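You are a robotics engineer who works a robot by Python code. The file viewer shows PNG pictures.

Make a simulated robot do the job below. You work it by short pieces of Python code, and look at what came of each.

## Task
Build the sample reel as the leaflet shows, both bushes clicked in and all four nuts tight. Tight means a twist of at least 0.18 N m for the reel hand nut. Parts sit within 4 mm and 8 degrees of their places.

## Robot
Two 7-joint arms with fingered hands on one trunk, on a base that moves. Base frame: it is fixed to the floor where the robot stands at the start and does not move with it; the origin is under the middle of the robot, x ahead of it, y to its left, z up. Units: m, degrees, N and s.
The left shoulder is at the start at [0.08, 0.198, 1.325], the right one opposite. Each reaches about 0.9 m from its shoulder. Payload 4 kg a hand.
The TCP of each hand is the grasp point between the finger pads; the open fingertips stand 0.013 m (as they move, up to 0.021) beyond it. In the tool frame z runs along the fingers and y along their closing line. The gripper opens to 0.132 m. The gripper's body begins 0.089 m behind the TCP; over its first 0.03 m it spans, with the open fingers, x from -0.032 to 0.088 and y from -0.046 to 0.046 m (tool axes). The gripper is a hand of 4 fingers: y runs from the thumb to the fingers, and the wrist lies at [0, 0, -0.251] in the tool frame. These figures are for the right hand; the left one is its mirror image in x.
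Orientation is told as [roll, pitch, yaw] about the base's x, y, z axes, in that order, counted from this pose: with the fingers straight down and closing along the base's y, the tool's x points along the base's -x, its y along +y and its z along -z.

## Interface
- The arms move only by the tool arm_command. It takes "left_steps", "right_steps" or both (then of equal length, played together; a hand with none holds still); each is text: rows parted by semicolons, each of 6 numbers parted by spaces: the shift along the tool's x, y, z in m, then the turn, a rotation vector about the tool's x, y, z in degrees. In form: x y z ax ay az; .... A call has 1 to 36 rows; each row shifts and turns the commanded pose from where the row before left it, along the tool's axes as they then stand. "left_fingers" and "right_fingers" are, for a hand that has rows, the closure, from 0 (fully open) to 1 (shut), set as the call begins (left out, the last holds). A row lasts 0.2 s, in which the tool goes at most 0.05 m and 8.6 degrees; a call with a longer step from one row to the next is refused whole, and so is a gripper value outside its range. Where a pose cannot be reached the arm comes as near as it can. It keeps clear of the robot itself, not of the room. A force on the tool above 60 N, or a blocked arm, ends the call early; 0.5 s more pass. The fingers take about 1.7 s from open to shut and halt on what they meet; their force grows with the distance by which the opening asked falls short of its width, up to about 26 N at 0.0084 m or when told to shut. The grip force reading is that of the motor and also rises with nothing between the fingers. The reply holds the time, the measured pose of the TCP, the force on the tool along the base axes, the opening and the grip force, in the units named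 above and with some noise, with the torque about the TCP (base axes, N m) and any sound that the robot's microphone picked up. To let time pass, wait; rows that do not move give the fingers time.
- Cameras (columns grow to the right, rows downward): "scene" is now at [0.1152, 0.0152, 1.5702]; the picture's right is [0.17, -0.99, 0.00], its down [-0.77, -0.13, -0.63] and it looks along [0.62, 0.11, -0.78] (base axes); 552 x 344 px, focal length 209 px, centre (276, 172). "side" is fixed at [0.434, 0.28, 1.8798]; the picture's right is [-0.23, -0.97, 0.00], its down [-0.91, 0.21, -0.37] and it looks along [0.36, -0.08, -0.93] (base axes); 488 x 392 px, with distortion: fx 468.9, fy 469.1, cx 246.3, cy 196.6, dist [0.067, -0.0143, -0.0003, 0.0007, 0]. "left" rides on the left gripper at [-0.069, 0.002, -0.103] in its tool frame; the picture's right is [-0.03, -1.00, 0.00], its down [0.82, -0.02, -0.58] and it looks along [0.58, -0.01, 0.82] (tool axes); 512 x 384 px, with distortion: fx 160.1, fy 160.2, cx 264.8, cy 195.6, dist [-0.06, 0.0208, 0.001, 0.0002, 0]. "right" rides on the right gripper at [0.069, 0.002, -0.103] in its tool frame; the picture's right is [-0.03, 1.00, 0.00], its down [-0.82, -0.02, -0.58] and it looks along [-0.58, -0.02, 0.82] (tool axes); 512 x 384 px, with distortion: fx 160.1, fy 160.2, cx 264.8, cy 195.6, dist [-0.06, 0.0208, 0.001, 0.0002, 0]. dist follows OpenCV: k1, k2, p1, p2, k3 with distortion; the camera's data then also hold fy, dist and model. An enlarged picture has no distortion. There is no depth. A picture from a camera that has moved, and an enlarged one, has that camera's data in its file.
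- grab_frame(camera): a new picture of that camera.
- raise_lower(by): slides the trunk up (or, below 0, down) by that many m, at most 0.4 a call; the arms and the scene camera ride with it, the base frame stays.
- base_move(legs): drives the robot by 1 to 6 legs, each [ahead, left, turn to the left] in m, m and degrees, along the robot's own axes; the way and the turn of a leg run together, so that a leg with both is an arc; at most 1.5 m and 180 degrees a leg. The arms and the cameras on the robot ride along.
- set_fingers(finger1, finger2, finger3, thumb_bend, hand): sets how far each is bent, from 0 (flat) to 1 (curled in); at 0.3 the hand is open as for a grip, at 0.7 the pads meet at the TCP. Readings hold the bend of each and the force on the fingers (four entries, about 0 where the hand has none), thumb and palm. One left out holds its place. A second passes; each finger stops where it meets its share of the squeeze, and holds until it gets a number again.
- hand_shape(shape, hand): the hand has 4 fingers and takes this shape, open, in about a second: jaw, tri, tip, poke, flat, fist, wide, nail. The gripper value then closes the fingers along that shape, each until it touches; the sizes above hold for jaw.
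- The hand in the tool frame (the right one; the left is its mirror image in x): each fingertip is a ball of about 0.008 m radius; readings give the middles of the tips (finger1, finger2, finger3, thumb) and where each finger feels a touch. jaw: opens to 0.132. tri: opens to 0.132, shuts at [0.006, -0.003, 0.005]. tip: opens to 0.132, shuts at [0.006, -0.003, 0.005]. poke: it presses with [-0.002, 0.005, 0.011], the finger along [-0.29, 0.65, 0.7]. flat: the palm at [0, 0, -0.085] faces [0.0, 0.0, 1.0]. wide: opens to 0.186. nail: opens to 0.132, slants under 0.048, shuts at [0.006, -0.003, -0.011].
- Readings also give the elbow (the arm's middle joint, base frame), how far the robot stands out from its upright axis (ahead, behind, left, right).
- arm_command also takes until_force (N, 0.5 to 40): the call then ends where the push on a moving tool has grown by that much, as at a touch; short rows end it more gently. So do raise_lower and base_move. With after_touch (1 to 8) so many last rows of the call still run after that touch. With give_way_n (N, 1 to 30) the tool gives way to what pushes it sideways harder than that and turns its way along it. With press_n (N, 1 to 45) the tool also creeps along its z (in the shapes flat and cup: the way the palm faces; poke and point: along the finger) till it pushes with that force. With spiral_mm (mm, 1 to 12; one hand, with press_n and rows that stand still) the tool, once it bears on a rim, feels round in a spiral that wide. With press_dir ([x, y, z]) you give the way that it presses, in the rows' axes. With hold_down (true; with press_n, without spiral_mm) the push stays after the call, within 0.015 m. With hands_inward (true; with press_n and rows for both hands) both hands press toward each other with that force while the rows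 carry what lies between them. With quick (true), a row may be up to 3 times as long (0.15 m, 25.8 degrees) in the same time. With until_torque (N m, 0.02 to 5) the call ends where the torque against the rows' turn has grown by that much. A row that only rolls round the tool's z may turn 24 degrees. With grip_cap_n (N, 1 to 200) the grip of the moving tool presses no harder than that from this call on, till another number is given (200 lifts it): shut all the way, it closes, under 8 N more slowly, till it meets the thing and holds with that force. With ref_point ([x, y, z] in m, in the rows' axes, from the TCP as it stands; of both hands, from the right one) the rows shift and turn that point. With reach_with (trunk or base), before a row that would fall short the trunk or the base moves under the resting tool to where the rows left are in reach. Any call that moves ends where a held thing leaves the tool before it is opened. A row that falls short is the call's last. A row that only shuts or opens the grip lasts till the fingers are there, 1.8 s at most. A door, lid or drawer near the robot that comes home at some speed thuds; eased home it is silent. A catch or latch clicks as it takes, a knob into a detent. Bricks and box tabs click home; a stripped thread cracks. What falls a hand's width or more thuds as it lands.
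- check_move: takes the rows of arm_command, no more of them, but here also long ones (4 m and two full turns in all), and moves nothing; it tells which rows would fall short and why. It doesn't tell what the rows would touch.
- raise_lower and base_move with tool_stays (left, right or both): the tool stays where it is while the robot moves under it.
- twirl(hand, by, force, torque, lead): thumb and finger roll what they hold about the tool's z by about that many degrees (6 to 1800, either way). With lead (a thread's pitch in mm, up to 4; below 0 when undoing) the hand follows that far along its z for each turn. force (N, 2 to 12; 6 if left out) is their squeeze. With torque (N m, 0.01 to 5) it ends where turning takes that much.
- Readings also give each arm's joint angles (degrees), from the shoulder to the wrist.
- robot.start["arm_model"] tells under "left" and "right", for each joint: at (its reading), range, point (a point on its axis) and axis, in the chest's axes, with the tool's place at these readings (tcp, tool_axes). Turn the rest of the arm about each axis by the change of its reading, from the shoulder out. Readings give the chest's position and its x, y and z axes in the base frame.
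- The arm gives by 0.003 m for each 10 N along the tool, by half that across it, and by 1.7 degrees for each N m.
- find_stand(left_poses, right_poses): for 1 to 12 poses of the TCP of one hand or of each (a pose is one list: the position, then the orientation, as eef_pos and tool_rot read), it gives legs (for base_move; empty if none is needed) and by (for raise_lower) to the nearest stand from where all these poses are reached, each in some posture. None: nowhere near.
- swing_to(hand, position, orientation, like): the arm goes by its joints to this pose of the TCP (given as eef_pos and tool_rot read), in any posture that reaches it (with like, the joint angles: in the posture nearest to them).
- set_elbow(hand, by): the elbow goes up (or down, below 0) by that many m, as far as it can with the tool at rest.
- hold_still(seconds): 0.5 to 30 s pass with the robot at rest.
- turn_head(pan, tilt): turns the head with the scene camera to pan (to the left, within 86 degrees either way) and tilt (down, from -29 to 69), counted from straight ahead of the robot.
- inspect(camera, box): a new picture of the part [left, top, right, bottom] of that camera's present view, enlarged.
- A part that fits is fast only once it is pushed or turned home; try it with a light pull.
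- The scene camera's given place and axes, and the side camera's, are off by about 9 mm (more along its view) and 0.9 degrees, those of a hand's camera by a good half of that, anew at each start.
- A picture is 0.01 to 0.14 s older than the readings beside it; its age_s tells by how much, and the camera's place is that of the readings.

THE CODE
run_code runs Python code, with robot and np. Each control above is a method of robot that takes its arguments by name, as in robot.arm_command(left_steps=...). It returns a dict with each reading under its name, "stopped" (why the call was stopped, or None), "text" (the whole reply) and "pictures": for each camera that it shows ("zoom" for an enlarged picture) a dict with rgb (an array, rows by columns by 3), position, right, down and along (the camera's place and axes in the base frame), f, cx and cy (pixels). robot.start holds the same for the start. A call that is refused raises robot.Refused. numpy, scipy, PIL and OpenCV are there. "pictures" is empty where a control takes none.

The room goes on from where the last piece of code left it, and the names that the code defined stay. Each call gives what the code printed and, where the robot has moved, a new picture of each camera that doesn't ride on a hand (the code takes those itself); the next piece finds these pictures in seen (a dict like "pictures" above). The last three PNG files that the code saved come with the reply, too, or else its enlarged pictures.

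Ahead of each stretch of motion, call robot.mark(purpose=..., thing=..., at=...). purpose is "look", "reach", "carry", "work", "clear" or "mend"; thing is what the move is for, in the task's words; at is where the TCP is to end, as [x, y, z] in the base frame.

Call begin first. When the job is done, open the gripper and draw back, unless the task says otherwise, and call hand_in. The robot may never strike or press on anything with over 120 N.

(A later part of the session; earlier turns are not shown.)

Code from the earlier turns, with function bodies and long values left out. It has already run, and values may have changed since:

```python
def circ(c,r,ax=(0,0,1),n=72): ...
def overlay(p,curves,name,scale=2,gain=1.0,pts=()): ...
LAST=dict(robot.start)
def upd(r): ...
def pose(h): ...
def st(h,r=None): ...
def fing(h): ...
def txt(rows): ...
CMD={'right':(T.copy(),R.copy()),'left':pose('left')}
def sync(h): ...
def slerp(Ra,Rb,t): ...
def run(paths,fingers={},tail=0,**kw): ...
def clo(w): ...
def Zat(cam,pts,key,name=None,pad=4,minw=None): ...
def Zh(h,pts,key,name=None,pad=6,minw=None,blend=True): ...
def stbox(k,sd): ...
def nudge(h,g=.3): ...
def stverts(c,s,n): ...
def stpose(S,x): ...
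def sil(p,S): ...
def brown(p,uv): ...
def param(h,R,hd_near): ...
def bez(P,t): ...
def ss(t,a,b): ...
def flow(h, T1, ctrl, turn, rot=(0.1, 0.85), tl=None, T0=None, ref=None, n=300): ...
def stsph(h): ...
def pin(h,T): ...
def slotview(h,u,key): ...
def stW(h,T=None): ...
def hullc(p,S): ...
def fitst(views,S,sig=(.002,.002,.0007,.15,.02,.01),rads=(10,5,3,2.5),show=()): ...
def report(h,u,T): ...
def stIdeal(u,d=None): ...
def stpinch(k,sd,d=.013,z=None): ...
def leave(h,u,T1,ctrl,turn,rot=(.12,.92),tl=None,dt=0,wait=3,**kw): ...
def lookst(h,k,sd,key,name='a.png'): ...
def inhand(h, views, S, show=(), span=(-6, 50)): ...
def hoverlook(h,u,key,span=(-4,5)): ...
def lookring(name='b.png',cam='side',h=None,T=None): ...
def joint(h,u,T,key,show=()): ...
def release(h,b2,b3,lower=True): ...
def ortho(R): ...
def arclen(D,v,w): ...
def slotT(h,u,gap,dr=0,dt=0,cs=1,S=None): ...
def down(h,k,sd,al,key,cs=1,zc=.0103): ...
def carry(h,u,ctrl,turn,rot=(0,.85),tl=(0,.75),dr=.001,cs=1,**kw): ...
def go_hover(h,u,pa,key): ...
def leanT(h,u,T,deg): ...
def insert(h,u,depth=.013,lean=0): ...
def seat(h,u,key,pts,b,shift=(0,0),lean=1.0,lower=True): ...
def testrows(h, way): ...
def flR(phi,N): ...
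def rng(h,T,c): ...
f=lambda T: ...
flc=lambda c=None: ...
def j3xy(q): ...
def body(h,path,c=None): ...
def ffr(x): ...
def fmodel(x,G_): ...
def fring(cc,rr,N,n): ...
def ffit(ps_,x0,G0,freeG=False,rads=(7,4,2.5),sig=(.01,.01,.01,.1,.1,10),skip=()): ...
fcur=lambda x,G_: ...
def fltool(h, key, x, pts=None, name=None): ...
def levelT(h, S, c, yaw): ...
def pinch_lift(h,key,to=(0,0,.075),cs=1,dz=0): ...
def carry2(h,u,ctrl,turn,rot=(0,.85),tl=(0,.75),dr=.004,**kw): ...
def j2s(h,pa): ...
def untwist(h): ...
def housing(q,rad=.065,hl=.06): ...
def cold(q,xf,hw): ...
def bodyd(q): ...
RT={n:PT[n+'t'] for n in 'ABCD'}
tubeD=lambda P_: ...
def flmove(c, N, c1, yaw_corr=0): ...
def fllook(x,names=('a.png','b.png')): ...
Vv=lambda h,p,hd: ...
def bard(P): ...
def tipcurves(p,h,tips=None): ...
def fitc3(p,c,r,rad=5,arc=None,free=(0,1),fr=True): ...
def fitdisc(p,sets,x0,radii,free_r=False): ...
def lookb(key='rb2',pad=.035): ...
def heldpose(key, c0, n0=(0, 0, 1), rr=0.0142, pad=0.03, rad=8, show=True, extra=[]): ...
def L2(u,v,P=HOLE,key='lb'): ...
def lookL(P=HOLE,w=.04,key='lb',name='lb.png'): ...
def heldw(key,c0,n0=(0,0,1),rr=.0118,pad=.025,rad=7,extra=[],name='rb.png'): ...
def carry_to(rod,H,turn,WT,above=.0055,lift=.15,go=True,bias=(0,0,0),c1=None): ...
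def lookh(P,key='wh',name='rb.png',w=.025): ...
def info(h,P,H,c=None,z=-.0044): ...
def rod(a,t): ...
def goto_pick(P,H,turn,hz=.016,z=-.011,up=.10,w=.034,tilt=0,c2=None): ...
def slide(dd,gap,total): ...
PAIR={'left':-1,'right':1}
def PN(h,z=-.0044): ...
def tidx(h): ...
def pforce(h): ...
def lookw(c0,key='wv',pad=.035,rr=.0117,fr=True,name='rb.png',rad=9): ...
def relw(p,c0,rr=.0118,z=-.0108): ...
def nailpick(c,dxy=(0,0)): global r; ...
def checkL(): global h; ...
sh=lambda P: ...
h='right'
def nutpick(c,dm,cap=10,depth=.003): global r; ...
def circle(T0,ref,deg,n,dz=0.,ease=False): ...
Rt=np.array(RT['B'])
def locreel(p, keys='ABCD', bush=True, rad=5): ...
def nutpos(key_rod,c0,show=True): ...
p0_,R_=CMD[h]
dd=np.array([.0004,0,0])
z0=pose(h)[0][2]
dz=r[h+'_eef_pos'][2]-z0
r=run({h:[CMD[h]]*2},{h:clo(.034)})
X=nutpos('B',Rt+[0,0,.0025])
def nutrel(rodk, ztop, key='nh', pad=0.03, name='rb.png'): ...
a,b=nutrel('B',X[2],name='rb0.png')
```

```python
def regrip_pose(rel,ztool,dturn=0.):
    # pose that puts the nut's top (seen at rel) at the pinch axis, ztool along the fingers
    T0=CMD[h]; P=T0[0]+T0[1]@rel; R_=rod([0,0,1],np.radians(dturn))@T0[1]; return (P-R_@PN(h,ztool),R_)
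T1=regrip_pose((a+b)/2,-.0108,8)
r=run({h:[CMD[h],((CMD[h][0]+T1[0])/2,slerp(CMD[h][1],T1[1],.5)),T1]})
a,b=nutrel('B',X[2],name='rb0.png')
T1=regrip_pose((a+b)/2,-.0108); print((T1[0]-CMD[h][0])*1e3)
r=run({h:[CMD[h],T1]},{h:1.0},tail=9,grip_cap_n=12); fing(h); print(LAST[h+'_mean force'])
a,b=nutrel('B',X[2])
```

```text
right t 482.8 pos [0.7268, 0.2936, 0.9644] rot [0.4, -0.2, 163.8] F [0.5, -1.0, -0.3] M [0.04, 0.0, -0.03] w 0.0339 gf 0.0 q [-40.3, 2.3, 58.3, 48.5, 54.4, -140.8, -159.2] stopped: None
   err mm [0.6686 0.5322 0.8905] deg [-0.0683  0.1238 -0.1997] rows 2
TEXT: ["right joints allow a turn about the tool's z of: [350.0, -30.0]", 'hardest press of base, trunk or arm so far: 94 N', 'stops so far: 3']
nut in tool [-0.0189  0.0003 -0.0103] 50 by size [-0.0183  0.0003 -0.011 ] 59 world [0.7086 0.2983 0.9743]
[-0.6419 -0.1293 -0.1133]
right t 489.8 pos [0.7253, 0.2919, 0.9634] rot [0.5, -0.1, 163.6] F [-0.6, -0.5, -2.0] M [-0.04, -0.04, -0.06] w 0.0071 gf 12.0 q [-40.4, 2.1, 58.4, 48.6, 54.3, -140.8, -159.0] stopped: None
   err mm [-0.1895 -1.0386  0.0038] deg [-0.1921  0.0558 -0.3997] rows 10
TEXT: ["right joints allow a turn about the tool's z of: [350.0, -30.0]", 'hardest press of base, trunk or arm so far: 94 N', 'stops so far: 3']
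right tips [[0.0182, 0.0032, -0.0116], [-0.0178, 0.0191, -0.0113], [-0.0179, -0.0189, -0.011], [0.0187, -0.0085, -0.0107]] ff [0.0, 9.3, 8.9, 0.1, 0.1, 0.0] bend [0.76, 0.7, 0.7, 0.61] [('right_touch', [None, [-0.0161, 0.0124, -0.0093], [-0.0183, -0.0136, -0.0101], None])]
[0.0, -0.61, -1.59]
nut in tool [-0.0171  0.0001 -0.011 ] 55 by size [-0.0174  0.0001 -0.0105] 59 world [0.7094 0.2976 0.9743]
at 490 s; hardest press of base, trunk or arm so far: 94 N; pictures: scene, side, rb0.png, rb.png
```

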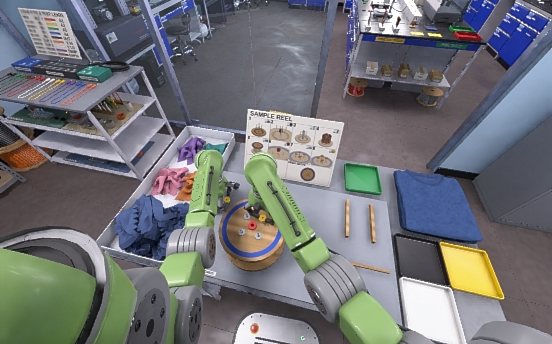

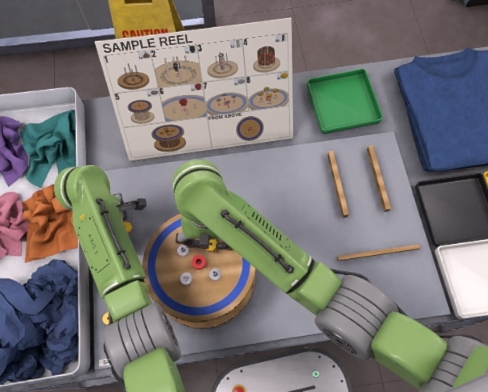

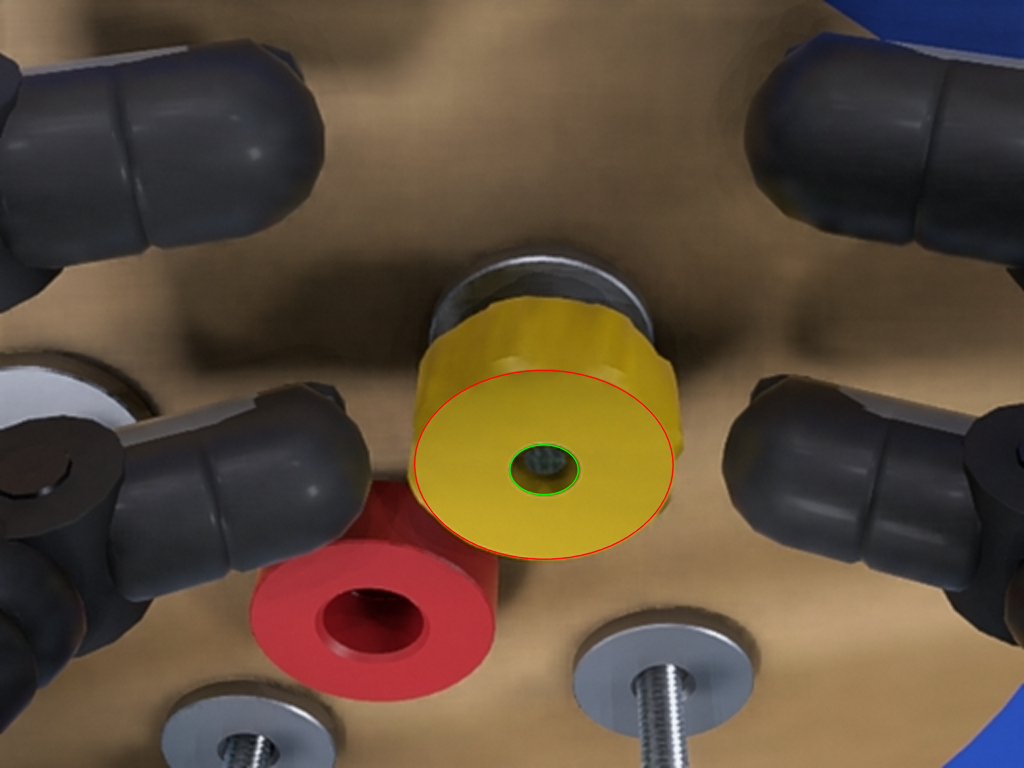

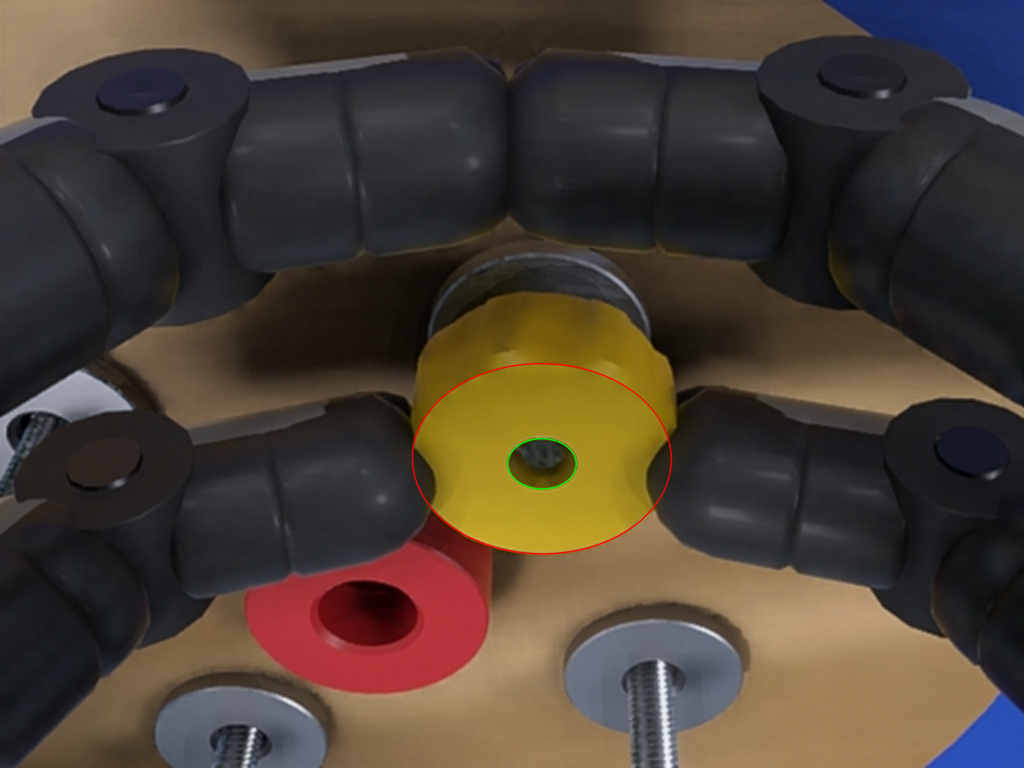

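```python
def axtorque(ref,rr=None):
    rr=rr or LAST; T=pose(h); F=np.array(rr[h+'_contact_force']); M=np.array(rr[h+'_moment']); return (M-np.cross(T[1]@ref,F))[2]
def turn(ref,deg,n,dz,pre=0.,closure=None,tail=0,**kw):
    # roll about the line through ref along the tool's z; deg>0 is clockwise seen from above
    global r
    w=np.ones(n); 
    if n>5: w[0]=.6; w[-1]=.6
    w/=w.sum(); rows=[[0,0,dz*x+(pre if i==0 else 0),0,0,deg*x] for i,x in enumerate(w)]+[[0]*6]*tail
    a={h+'_steps':txt(np.array(rows))}
    if closure is not None: a[h+'_fingers']=closure
    h0=LAST[h+'_tool_rot'][2]; T0=CMD[h]
    r=upd(robot.arm_command(ref_point=[float(ref[0]),float(ref[1]),0.],**a,**kw)); st(h)
    if r['stopped'] or 'press_n' in kw: sync(h)
    else:
        P=T0[0]+T0[1]@[ref[0],ref[1],dz+pre]; R_=T0[1]@rod([0,0,1],np.radians(deg)); CMD[h]=(P-R_@[ref[0],ref[1],0],R_)
    print('   turned',round((h0-LAST[h+'_tool_rot'][2])%360,1),'axis at',pose(h)[0]+pose(h)[1]@[ref[0],ref[1],0],'axis torque',round(axtorque(np.array([ref[0],ref[1],0])),3),'ff',LAST[h+'_finger forces'],[l for l in r['text'].split('\n') if 'heard' in l or 'allow' in l or 'mean' in l])
    return r
ref=(a+b)/2
print(testrows(h,circle(CMD[h],ref,-336,21)))
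try: r=turn(ref,336,21,.0009,pre=.0008,until_torque=.16)
except robot.Refused as e: print('refused',e)
a,b=nutrel('B',.9735)
```

```text
every row is in reach
refused row 1 steps farther than a row can; nothing moved
nut in tool [-0.0178  0.0001 -0.0101] 55 by size [-0.0173  0.0001 -0.0107] 55 world [0.7087 0.2978 0.9735]
at 492 s; hardest press of base, trunk or arm so far: 94 N; pictures: scene, side, rb.png
```

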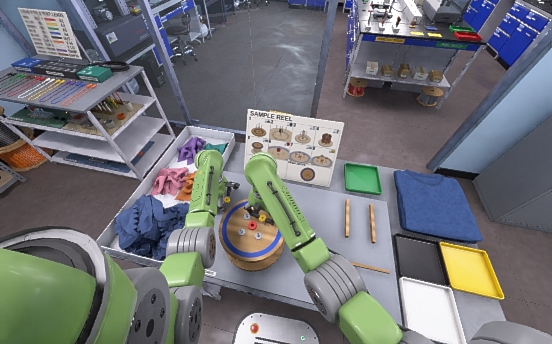

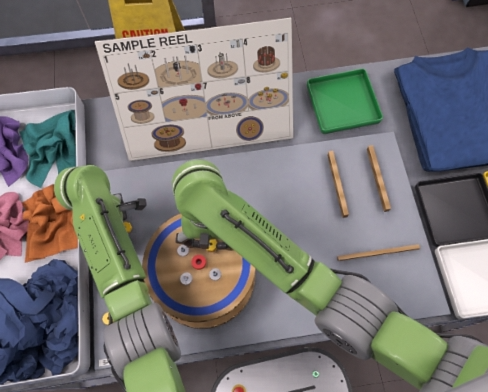

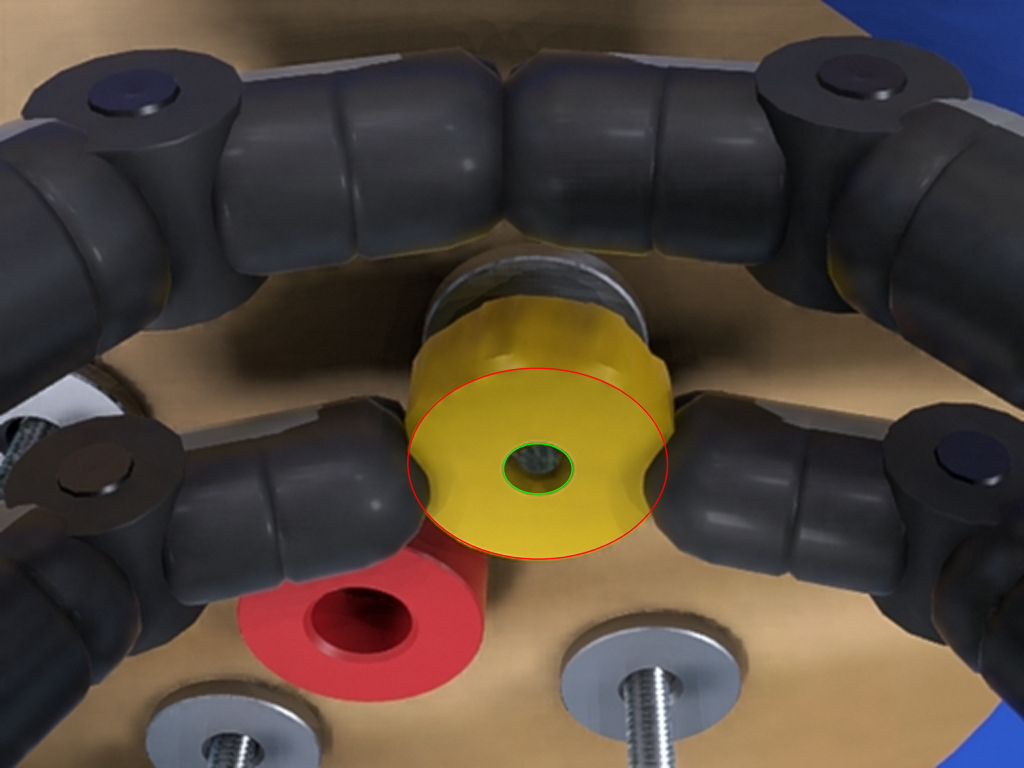

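```python
ref=np.array([-.0174,.0001,-.0105])
try: r=turn(ref,336,21,.0009,pre=.0007,until_torque=.16,quick=True); print(r['text'][-400:])
except robot.Refused as e: print('refused',e)
a,b=nutrel('B',.9735)
ps=Zat('side',np.array([Rt+[a_*.05,b_*.05,.01] for a_ in(1,-1) for b_ in (1,-1)]),'ns','sb.png')
```

```text
right t 498.7 pos [0.7257, 0.2992, 0.9627] rot [0.0, -0.3, -172.4] F [3.4, 1.9, -1.8] M [0.0, 0.04, 0.0] w 0.0069 gf 12.7 q [-40.8, -1.6, 83.2, 15.8, 41.3, -120.6, 164.3] stopped: None
   turned 336.0 axis at [0.7085 0.2968 0.9628] axis torque 0.025 ff [0.1, 9.3, 10.0, 0.1, 0.1, 0.0] ["right joints allow a turn about the tool's z of: [10.0, -360.0]"]
ts allow a turn about the tool's z of: [10.0, -360.0]
trunk travel left (down, up): [-0.779, 0.061]
robot x, y, heading: [0.2812, 0.188, -0.1]
stands out: [0.619, 0.275, 0.376, 0.292]
chest position: [0.2893, 0.1892, 1.3675]
chest axes: [[1.0, -0.0037, -0.003], [0.0037, 1.0, -0.0011], [0.003, 0.0011, 1.0]]
head pan, tilt: [9.8, 51.0]
hardest press of base, trunk or arm so far: 94 N
stops so far: 3
nut in tool [-0.0174  0.0004 -0.011 ] 33 by size [-0.0184  0.0003 -0.01  ] 53 world [0.7091 0.2967 0.9735]
at 500 s; hardest press of base, trunk or arm so far: 94 N; pictures: scene, side, rb.png, sb.png
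```

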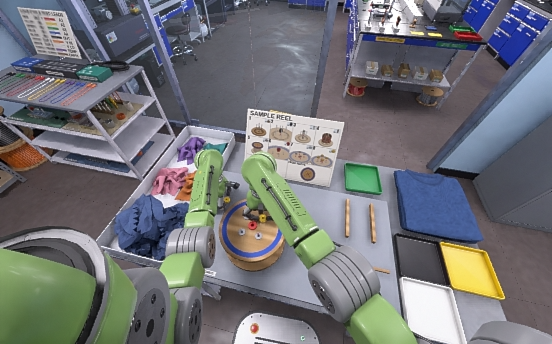

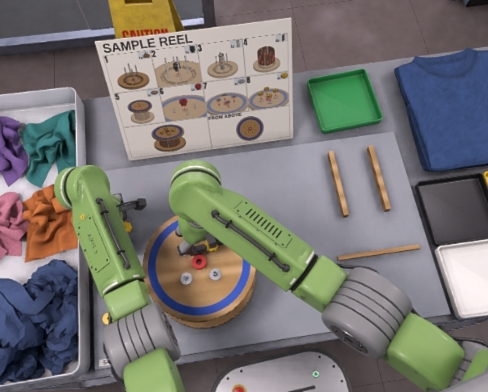

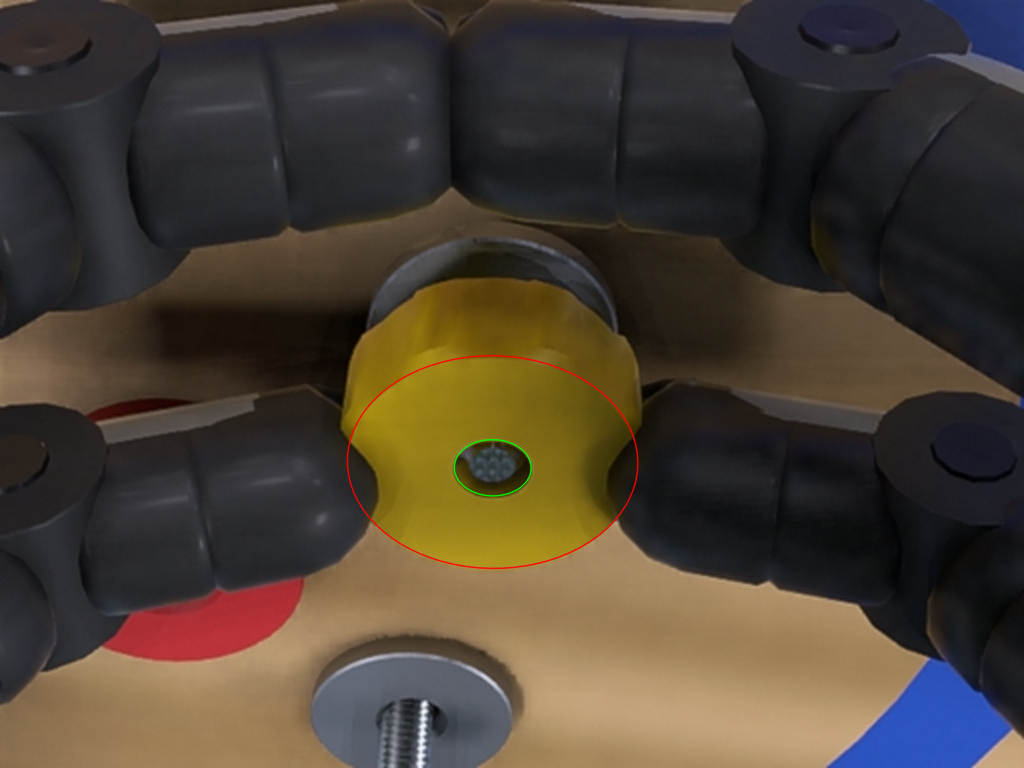

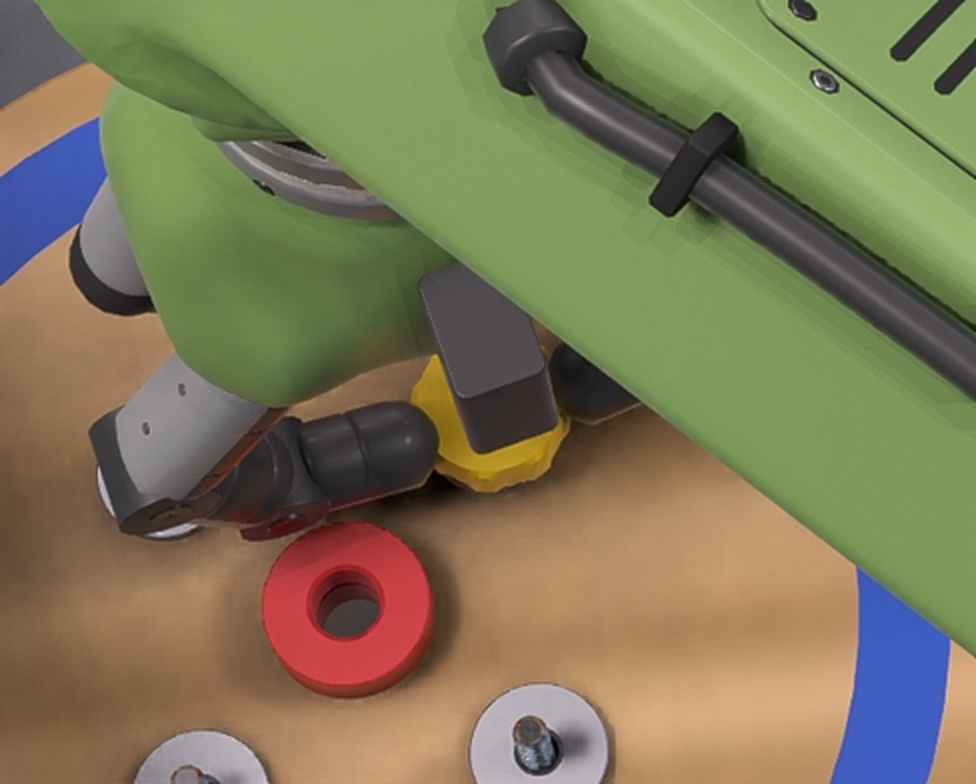

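```python
def rewind(ref,deg,lift=.004,dz=0.,n=None):
    # open hand: back by deg (counter-clockwise from above) about ref, raised on the way
    global r
    n=n or int(np.ceil(abs(deg)/24.5+1)); w=np.ones(n); w[0]=.4; w[-1]=.6; w/=w.sum()
    z=np.zeros(n); z[0]=-lift*.7; z[1]+=-lift*.3; z[-2]+=(lift+dz)*.3; z[-1]+=(lift+dz)*.7
    rows=np.array([[0,0,zz,0,0,-deg*x] for x,zz in zip(w,z)]); T0=CMD[h]
    r=upd(robot.arm_command(ref_point=[float(ref[0]),float(ref[1]),0.],quick=True,**{h+'_steps':txt(rows)})); st(h)
    if r['stopped']: sync(h)
    else:
        P=T0[0]+T0[1]@[ref[0],ref[1],dz]; R_=T0[1]@rod([0,0,1],np.radians(-deg)); CMD[h]=(P-R_@[ref[0],ref[1],0],R_)
def rodrel(p,c):
    # depth of the rod's tip under the nut's top, from the hand picture (needs a click), kept simple
    pass
r=run({h:[CMD[h]]*2},{h:clo(.034)}); fing(h)
a,b=nutrel('B',.9735,name='rb0.png')
rewind((a+b)/2,336,dz=0.)
a,b=nutrel('B',.9735)
X=nutpos('B',Rt+[.0007,0,.0013],show=False)
```

```text
right t 502.8 pos [0.7269, 0.2992, 0.9627] rot [0.2, -0.3, -172.1] F [-0.3, -0.1, -0.2] M [0.0, 0.0, 0.0] w 0.0329 gf 0.1 q [-40.9, -1.4, 83.1, 15.7, 41.3, -120.6, 164.0] stopped: None
   err mm [ 0.9523 -0.9518  0.9381] deg [ 0.0211  0.0904 -0.1   ] rows 1
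TEXT: ["right joints allow a turn about the tool's z of: [10.0, -360.0]", 'hardest press of base, trunk or arm so far: 94 N', 'stops so far: 3']
right tips [[0.0178, 0.0252, -0.011], [-0.0182, 0.025, -0.0115], [-0.0186, -0.0245, -0.0107], [0.0197, -0.0246, -0.0104]] ff [0.0, 0.0, 0.0, 0.0, 0.0, 0.1] bend [0.64, 0.64, 0.64, 0.49] [('right_touch', [None, [-0.0176, 0.0121, -0.0107], [-0.0194, -0.0132, -0.0106], None])]
nut in tool [-0.0167  0.001  -0.0109] 52 by size [-0.0174  0.001  -0.0101] 63 world [0.7102 0.2964 0.9735]
right t 506.2 pos [0.7275, 0.2931, 0.9624] rot [0.1, 0.1, 164.5] F [0.1, 0.1, 0.2] M [0.03, 0.03, -0.02] w 0.0331 gf 0.1 q [-40.4, 7.3, 44.4, 62.4, 62.4, -151.0, -151.7] stopped: None
nut in tool [-0.0177  0.001  -0.0111] 56 by size [-0.0179  0.0009 -0.0109] 58 world [0.7095 0.297  0.9735]
side [-0.0005 -0.0009  0.0013] 32 bore [-0.0005 -0.0008  0.0013] 61 | hand [-0.0002 -0.0002  0.0013] 57 shift [-0.0007 -0.0003  0.0001] 232 | tri [-0.37 -0.51  1.19] 0.37
at 506 s; hardest press of base, trunk or arm so far: 94 N; pictures: scene, side, rb0.png, rb.png
```

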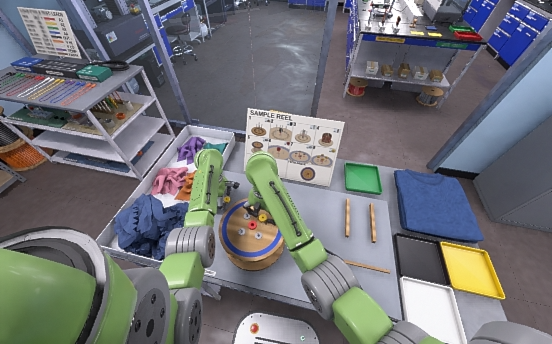

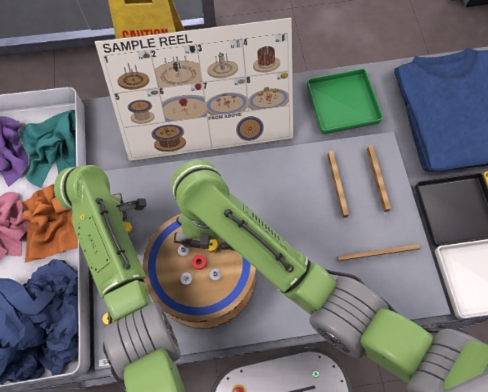

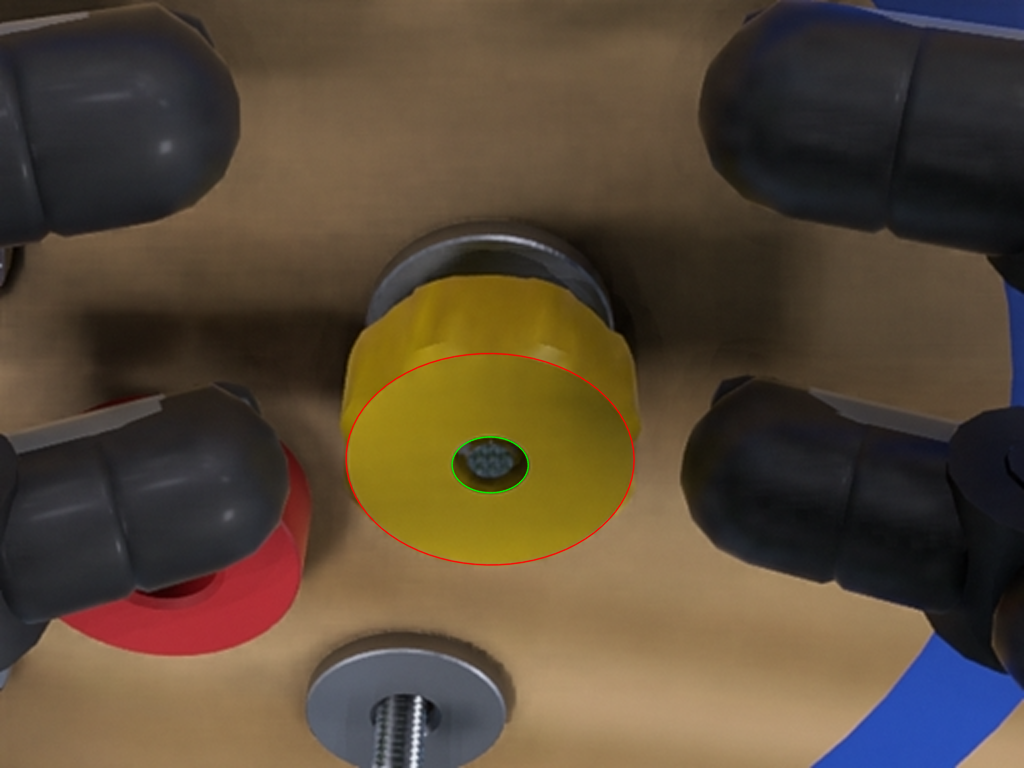

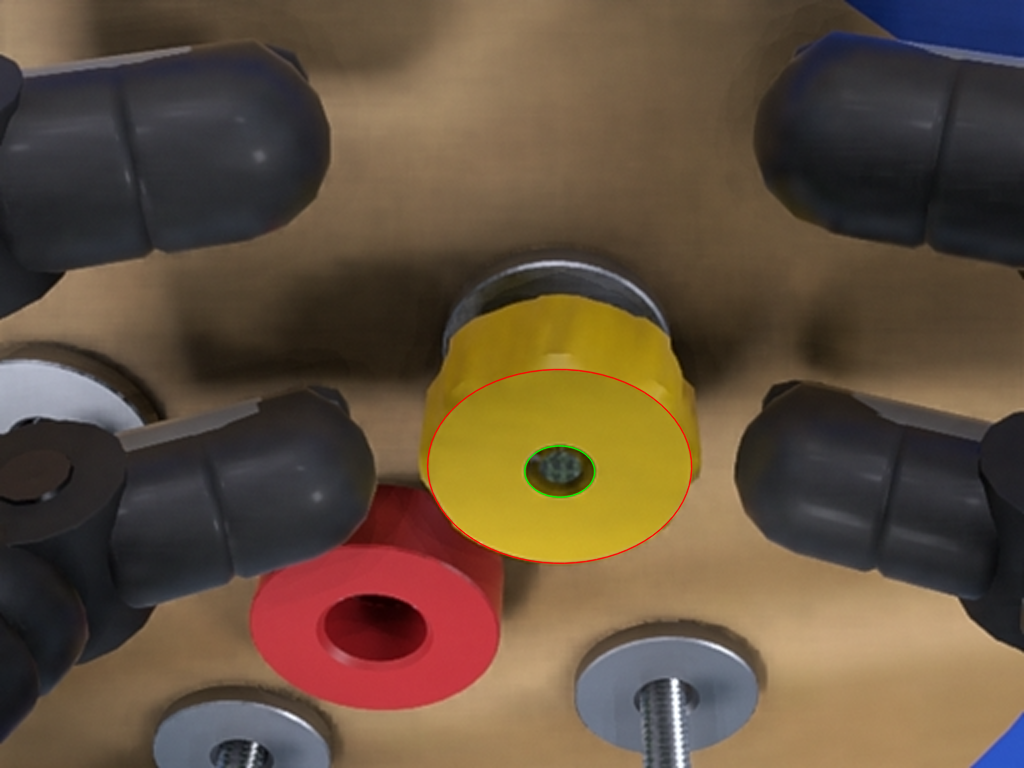

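```python
import inspect as _ins
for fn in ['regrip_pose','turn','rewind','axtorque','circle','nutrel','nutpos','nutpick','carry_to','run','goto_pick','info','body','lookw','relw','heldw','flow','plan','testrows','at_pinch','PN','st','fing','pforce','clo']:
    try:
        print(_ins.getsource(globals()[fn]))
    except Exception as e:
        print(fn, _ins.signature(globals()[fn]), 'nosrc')
print(h, PAIR)
st()
```

```text
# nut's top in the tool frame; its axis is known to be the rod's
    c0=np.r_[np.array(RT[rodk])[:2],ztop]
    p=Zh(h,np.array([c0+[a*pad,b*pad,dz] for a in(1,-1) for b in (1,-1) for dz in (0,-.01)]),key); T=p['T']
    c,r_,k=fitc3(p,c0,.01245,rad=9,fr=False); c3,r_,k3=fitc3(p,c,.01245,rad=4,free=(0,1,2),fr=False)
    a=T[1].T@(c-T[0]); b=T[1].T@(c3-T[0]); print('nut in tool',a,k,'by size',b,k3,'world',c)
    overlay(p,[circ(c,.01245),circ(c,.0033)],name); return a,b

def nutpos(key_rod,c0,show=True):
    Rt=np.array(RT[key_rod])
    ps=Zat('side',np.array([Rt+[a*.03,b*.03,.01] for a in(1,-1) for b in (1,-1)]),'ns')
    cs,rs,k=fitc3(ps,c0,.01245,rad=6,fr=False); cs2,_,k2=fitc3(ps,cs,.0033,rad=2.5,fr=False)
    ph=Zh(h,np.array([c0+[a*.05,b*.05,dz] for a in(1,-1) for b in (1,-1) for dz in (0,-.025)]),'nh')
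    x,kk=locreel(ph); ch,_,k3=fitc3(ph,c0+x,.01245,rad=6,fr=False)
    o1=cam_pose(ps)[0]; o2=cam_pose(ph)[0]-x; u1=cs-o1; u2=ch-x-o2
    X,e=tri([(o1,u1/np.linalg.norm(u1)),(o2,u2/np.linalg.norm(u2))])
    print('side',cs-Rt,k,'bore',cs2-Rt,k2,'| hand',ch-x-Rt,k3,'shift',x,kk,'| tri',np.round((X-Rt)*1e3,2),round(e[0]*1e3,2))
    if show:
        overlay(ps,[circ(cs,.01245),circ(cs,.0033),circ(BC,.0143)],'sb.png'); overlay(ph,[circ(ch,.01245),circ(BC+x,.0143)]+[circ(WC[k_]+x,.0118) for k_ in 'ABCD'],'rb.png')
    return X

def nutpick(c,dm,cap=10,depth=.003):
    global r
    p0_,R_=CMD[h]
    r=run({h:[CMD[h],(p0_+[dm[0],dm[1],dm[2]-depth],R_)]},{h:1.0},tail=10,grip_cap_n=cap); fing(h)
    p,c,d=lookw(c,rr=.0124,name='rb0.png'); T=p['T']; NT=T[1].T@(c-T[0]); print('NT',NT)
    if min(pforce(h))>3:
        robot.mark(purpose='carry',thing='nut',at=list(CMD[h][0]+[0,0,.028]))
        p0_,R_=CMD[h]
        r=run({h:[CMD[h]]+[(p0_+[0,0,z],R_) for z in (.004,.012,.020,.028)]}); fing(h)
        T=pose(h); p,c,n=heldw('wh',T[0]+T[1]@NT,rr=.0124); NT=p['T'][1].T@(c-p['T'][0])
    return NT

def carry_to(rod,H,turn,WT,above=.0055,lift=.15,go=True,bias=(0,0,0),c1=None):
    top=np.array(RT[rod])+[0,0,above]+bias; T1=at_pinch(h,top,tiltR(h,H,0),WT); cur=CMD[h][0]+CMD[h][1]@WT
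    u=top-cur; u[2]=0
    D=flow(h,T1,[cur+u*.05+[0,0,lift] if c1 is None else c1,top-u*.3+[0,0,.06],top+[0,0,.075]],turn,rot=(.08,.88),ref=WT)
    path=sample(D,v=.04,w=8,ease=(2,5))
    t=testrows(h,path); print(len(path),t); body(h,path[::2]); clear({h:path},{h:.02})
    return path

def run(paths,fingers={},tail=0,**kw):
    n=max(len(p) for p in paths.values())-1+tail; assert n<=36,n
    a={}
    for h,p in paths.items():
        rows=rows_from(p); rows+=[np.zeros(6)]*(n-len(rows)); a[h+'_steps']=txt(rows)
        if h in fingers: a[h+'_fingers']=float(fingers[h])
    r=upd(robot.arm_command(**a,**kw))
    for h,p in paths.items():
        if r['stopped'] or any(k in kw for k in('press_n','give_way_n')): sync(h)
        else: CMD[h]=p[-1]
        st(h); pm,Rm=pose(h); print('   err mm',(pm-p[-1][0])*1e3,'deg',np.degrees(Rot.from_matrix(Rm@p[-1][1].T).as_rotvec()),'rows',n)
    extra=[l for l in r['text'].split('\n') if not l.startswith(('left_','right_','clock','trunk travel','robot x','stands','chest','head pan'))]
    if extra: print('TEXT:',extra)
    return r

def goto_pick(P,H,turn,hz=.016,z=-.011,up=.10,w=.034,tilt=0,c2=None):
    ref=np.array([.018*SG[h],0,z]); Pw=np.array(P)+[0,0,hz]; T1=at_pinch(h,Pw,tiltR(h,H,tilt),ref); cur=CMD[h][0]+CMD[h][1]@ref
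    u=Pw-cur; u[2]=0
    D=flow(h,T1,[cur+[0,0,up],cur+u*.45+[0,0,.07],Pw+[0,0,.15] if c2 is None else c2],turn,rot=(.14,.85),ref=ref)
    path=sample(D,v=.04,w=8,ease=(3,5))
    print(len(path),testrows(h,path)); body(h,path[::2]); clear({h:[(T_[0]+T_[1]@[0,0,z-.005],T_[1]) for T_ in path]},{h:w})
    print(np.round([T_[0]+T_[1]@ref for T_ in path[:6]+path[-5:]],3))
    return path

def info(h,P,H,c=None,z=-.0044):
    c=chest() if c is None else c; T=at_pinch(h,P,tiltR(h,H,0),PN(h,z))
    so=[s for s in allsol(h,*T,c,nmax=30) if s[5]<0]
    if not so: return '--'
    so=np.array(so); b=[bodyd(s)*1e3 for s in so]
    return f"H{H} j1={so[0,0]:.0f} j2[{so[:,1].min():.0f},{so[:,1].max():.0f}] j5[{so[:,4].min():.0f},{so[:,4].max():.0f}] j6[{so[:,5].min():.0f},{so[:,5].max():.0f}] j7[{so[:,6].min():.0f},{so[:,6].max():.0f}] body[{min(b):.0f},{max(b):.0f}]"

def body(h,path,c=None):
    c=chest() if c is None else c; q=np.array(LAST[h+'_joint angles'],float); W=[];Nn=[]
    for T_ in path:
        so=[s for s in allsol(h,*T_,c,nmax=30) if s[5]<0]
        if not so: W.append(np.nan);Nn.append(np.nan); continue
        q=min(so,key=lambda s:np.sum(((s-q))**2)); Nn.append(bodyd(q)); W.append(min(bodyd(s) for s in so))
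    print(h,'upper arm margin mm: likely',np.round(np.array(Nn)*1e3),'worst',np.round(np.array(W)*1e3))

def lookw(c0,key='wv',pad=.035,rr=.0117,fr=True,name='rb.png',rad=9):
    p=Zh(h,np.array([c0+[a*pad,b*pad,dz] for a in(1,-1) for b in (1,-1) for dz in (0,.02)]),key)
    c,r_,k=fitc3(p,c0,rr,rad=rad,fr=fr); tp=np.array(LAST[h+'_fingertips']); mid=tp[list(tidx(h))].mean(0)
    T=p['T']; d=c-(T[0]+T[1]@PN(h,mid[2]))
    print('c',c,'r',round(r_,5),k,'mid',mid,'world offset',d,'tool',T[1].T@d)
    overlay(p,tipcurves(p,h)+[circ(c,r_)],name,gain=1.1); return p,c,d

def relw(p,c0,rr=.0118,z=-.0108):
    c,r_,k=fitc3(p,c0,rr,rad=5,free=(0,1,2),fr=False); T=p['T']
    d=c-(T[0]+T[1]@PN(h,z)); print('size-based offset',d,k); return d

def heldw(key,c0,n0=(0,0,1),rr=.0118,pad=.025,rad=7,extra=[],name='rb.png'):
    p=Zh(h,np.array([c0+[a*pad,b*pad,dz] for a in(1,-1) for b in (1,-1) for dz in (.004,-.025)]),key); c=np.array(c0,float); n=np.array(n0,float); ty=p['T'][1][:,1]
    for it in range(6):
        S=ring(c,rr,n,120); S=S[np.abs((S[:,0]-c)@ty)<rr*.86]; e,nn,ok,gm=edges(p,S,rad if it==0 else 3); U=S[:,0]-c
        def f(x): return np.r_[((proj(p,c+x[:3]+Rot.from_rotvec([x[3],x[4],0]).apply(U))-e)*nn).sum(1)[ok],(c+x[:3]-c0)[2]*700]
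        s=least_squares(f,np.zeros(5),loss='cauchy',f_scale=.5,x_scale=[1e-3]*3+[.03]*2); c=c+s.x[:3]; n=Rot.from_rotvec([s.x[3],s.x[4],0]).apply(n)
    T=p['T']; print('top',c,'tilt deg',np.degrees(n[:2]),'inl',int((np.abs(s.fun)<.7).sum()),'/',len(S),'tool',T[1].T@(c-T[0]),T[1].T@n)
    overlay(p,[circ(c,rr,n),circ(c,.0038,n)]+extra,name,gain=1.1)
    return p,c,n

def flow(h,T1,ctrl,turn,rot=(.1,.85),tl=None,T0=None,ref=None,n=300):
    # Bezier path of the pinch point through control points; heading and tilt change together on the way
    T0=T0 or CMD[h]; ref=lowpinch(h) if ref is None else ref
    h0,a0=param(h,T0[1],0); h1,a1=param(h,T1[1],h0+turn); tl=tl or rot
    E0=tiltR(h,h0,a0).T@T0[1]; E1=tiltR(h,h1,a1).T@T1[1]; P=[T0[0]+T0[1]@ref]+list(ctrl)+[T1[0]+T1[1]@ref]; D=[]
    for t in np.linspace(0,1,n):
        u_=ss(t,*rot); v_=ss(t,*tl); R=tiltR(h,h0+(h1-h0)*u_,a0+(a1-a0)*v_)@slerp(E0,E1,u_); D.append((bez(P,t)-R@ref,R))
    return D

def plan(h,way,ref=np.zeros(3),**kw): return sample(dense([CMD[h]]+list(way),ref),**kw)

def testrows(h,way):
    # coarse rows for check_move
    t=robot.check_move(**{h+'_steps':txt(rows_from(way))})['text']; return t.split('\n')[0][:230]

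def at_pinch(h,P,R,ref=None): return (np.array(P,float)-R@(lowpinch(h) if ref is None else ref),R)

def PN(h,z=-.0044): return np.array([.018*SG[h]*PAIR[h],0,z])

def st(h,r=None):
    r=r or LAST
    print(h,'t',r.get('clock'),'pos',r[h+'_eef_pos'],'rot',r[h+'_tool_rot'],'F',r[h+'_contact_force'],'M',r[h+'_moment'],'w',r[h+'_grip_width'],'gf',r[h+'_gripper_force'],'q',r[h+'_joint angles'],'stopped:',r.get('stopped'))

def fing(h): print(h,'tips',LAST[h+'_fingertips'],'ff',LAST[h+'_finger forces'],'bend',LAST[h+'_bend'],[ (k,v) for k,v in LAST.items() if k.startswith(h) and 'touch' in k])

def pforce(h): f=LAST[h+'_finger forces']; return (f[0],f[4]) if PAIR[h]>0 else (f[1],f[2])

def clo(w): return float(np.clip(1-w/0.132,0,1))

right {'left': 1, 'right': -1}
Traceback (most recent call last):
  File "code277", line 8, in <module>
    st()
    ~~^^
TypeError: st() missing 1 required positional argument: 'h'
at 506 s; hardest press of base, trunk or arm so far: 94 N; pictures: none, as the robot has not moved
```

```python
st('right'); st('left')
print(a,b)
```

```text
right t 506.2 pos [0.7275, 0.2931, 0.9624] rot [0.1, 0.1, 164.5] F [0.1, 0.1, 0.2] M [0.03, 0.03, -0.02] w 0.0331 gf 0.1 q [-40.4, 7.3, 44.4, 62.4, 62.4, -151.0, -151.7] stopped: None
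left t 506.2 pos [0.8299, 0.5044, 0.8405] rot [-0.1, 0.1, -90.3] F [-0.1, -1.0, 0.2] M [0.01, -0.03, 0.01] w 0.0363 gf 0.0 q [14.5, 5.8, 45.7, 39.9, 36.2, -111.5, 21.7] stopped: None
[-0.0177  0.001  -0.0111] [-0.0179  0.0009 -0.0109]
at 506 s; hardest press of base, trunk or arm so far: 94 N; pictures: none, as the robot has not moved
```

```python
h='right'
T1=regrip_pose((a+b)/2,-.0108)
robot.mark(purpose='work',thing='reel hand nut',at=list(T1[0]))
r=run({h:[CMD[h],T1]},{h:1.0},tail=9,grip_cap_n=12); fing(h)
ref=PN(h,-.0108)
print('torque before',axtorque(np.array([ref[0],ref[1],0])))
r=turn(ref,336,21,.0009,pre=.0005,until_torque=.16,quick=True)
a,b=nutrel('B',.9723)
```

```text
right t 513.2 pos [0.7255, 0.2916, 0.9614] rot [0.1, 0.3, 164.0] F [-1.7, 1.5, -2.6] M [-0.06, -0.03, 0.0] w 0.0071 gf 12.4 q [-40.3, 6.9, 44.7, 62.6, 62.4, -151.0, -151.3] stopped: None
   err mm [-0.2823 -0.497  -0.6116] deg [ 0.082  -0.4396  0.0003] rows 10
TEXT: ["right joints allow a turn about the tool's z of: [350.0, -30.0]", 'hardest press of base, trunk or arm so far: 94 N', 'stops so far: 3']
right tips [[0.0183, 0.003, -0.0111], [-0.0179, 0.0179, -0.0122], [-0.0183, -0.0188, -0.0111], [0.0195, -0.0081, -0.0114]] ff [0.1, 8.1, 9.1, 0.0, 0.0, 0.0] bend [0.76, 0.7, 0.69, 0.61] [('right_touch', [None, [-0.016, 0.0125, -0.0102], [-0.0161, -0.0137, -0.0089], None])]
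torque before 0.017519322548503715
right t 518.0 pos [0.7262, 0.2979, 0.9617] rot [0.3, 0.1, -172.1] F [-2.1, -3.7, -1.1] M [-0.01, -0.01, 0.06] w 0.0072 gf 11.5 q [-40.9, -0.2, 91.3, 1.3, 36.7, -112.8, 159.7] stopped: None
   turned 336.1 axis at [0.7084 0.2954 0.9617] axis torque -0.001 ff [0.0, 11.4, 8.5, 0.0, 0.1, 0.1] ["right joints allow a turn about the tool's z of: [10.0, -360.0]"]
nut in tool [-0.0161 -0.0002 -0.011 ] 14 by size [-0.016  -0.0002 -0.0111] 14 world [0.7098 0.2967 0.9723]
at 518 s; hardest press of base, trunk or arm so far: 94 N; pictures: scene, side, rb.png
```

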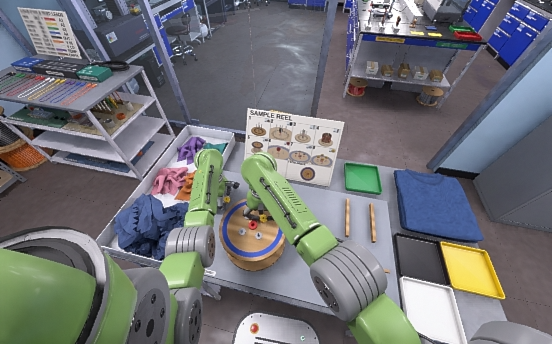

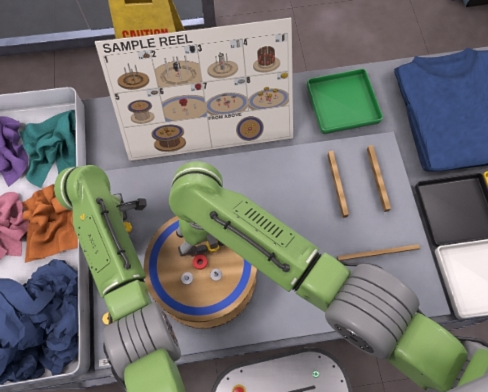

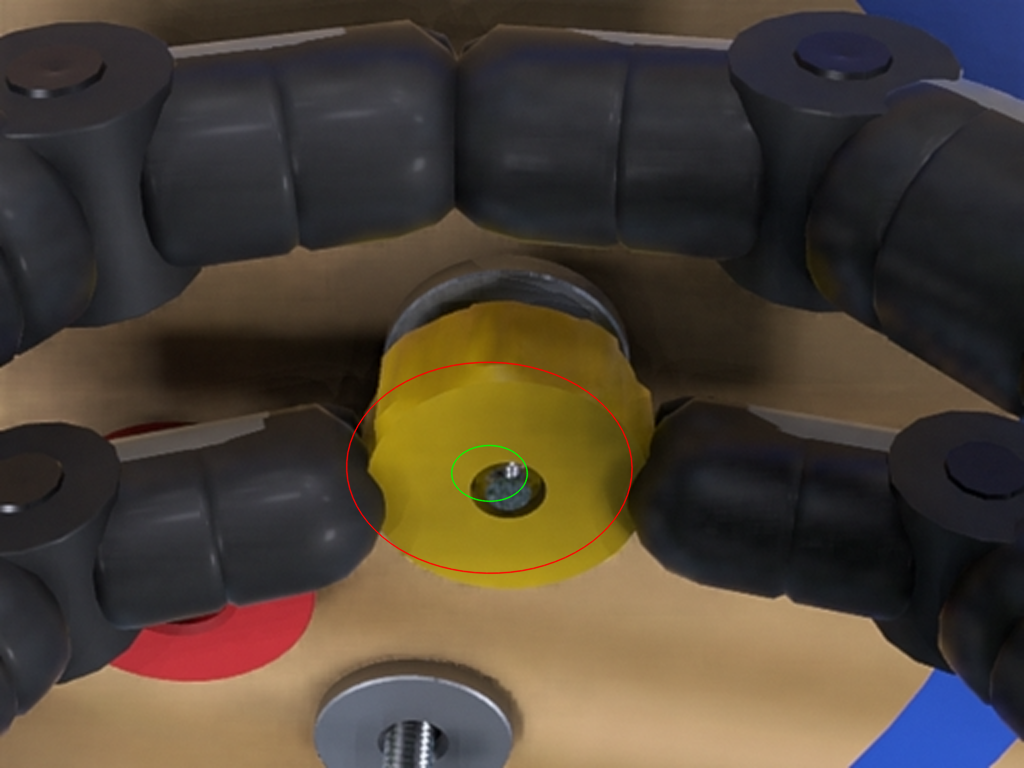

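```python
r=run({h:[CMD[h]]*2},{h:clo(.034)}); fing(h)
def nutrel2(c0=None,name='rb.png',pad=.03,ztool=-.011):
    # start from the pinch axis and search wider
    T=pose(h); c0=T[0]+T[1]@PN(h,ztool) if c0 is None else np.array(c0)
    p=Zh(h,np.array([c0+[a*pad,b*pad,dz] for a in(1,-1) for b in (1,-1) for dz in (0,-.01)]),'nh'); T=p['T']
    best=None
    for dx in (-.002,0,.002):
        for dy in (-.002,0,.002):
            c,r_,k=fitc3(p,c0+[dx,dy,0],.01245,rad=9,fr=False); c,r_,k=fitc3(p,c,.01245,rad=4,fr=False)
            if best is None or k>best[1]: best=(c,k)
    c,k=best; c3,r_,k3=fitc3(p,c,.01245,rad=4,free=(0,1,2),fr=False)
    a=T[1].T@(c-T[0]); b=T[1].T@(c3-T[0]); print('nut in tool',a,k,'by size',b,k3,'world',c,c3)
    overlay(p,[circ(c,.01245),circ(c,.0033)],name); return a,b,p
T=pose(h); c0=T[0]+T[1]@PN(h,-.011); c0[2]=.9723
a,b,p=nutrel2(c0)
print(locreel(Zh(h,np.array([c0+[a_*.05,b_*.05,dz] for a_ in(1,-1) for b_ in (1,-1) for dz in (0,-.025)]),'nh2')))
```

```text
right t 521.2 pos [0.7266, 0.299, 0.9619] rot [0.2, 0.0, -172.0] F [-0.2, -0.3, 0.9] M [-0.01, -0.02, 0.0] w 0.0343 gf 0.0 q [-41.0, 0.2, 91.1, 1.2, 36.9, -113.0, 159.8] stopped: None
   err mm [ 0.3    -0.5572  1.324 ] deg [ 0.0628 -0.2067  0.0001] rows 1
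TEXT: ["right joints allow a turn about the tool's z of: [10.0, -360.0]", 'hardest press of base, trunk or arm so far: 94 N', 'stops so far: 3']
right tips [[0.018, 0.0252, -0.0101], [-0.0182, 0.0249, -0.0106], [-0.0179, -0.0246, -0.0113], [0.0187, -0.0247, -0.011]] ff [0.0, 0.0, 0.1, 0.0, 0.0, 0.1] bend [0.64, 0.64, 0.64, 0.49] [('right_touch', [None, [-0.0162, 0.0137, -0.0087], [-0.0181, -0.0132, -0.0114], None])]
nut in tool [-0.0185  0.0037 -0.0104] 44 by size [-0.0194  0.0036 -0.0095] 67 world [0.709  0.2937 0.9723] [0.708  0.2936 0.9714]
(array([-0.0004, -0.0021,  0.0003]), 116)
at 521 s; hardest press of base, trunk or arm so far: 94 N; pictures: scene, side, rb.png
```

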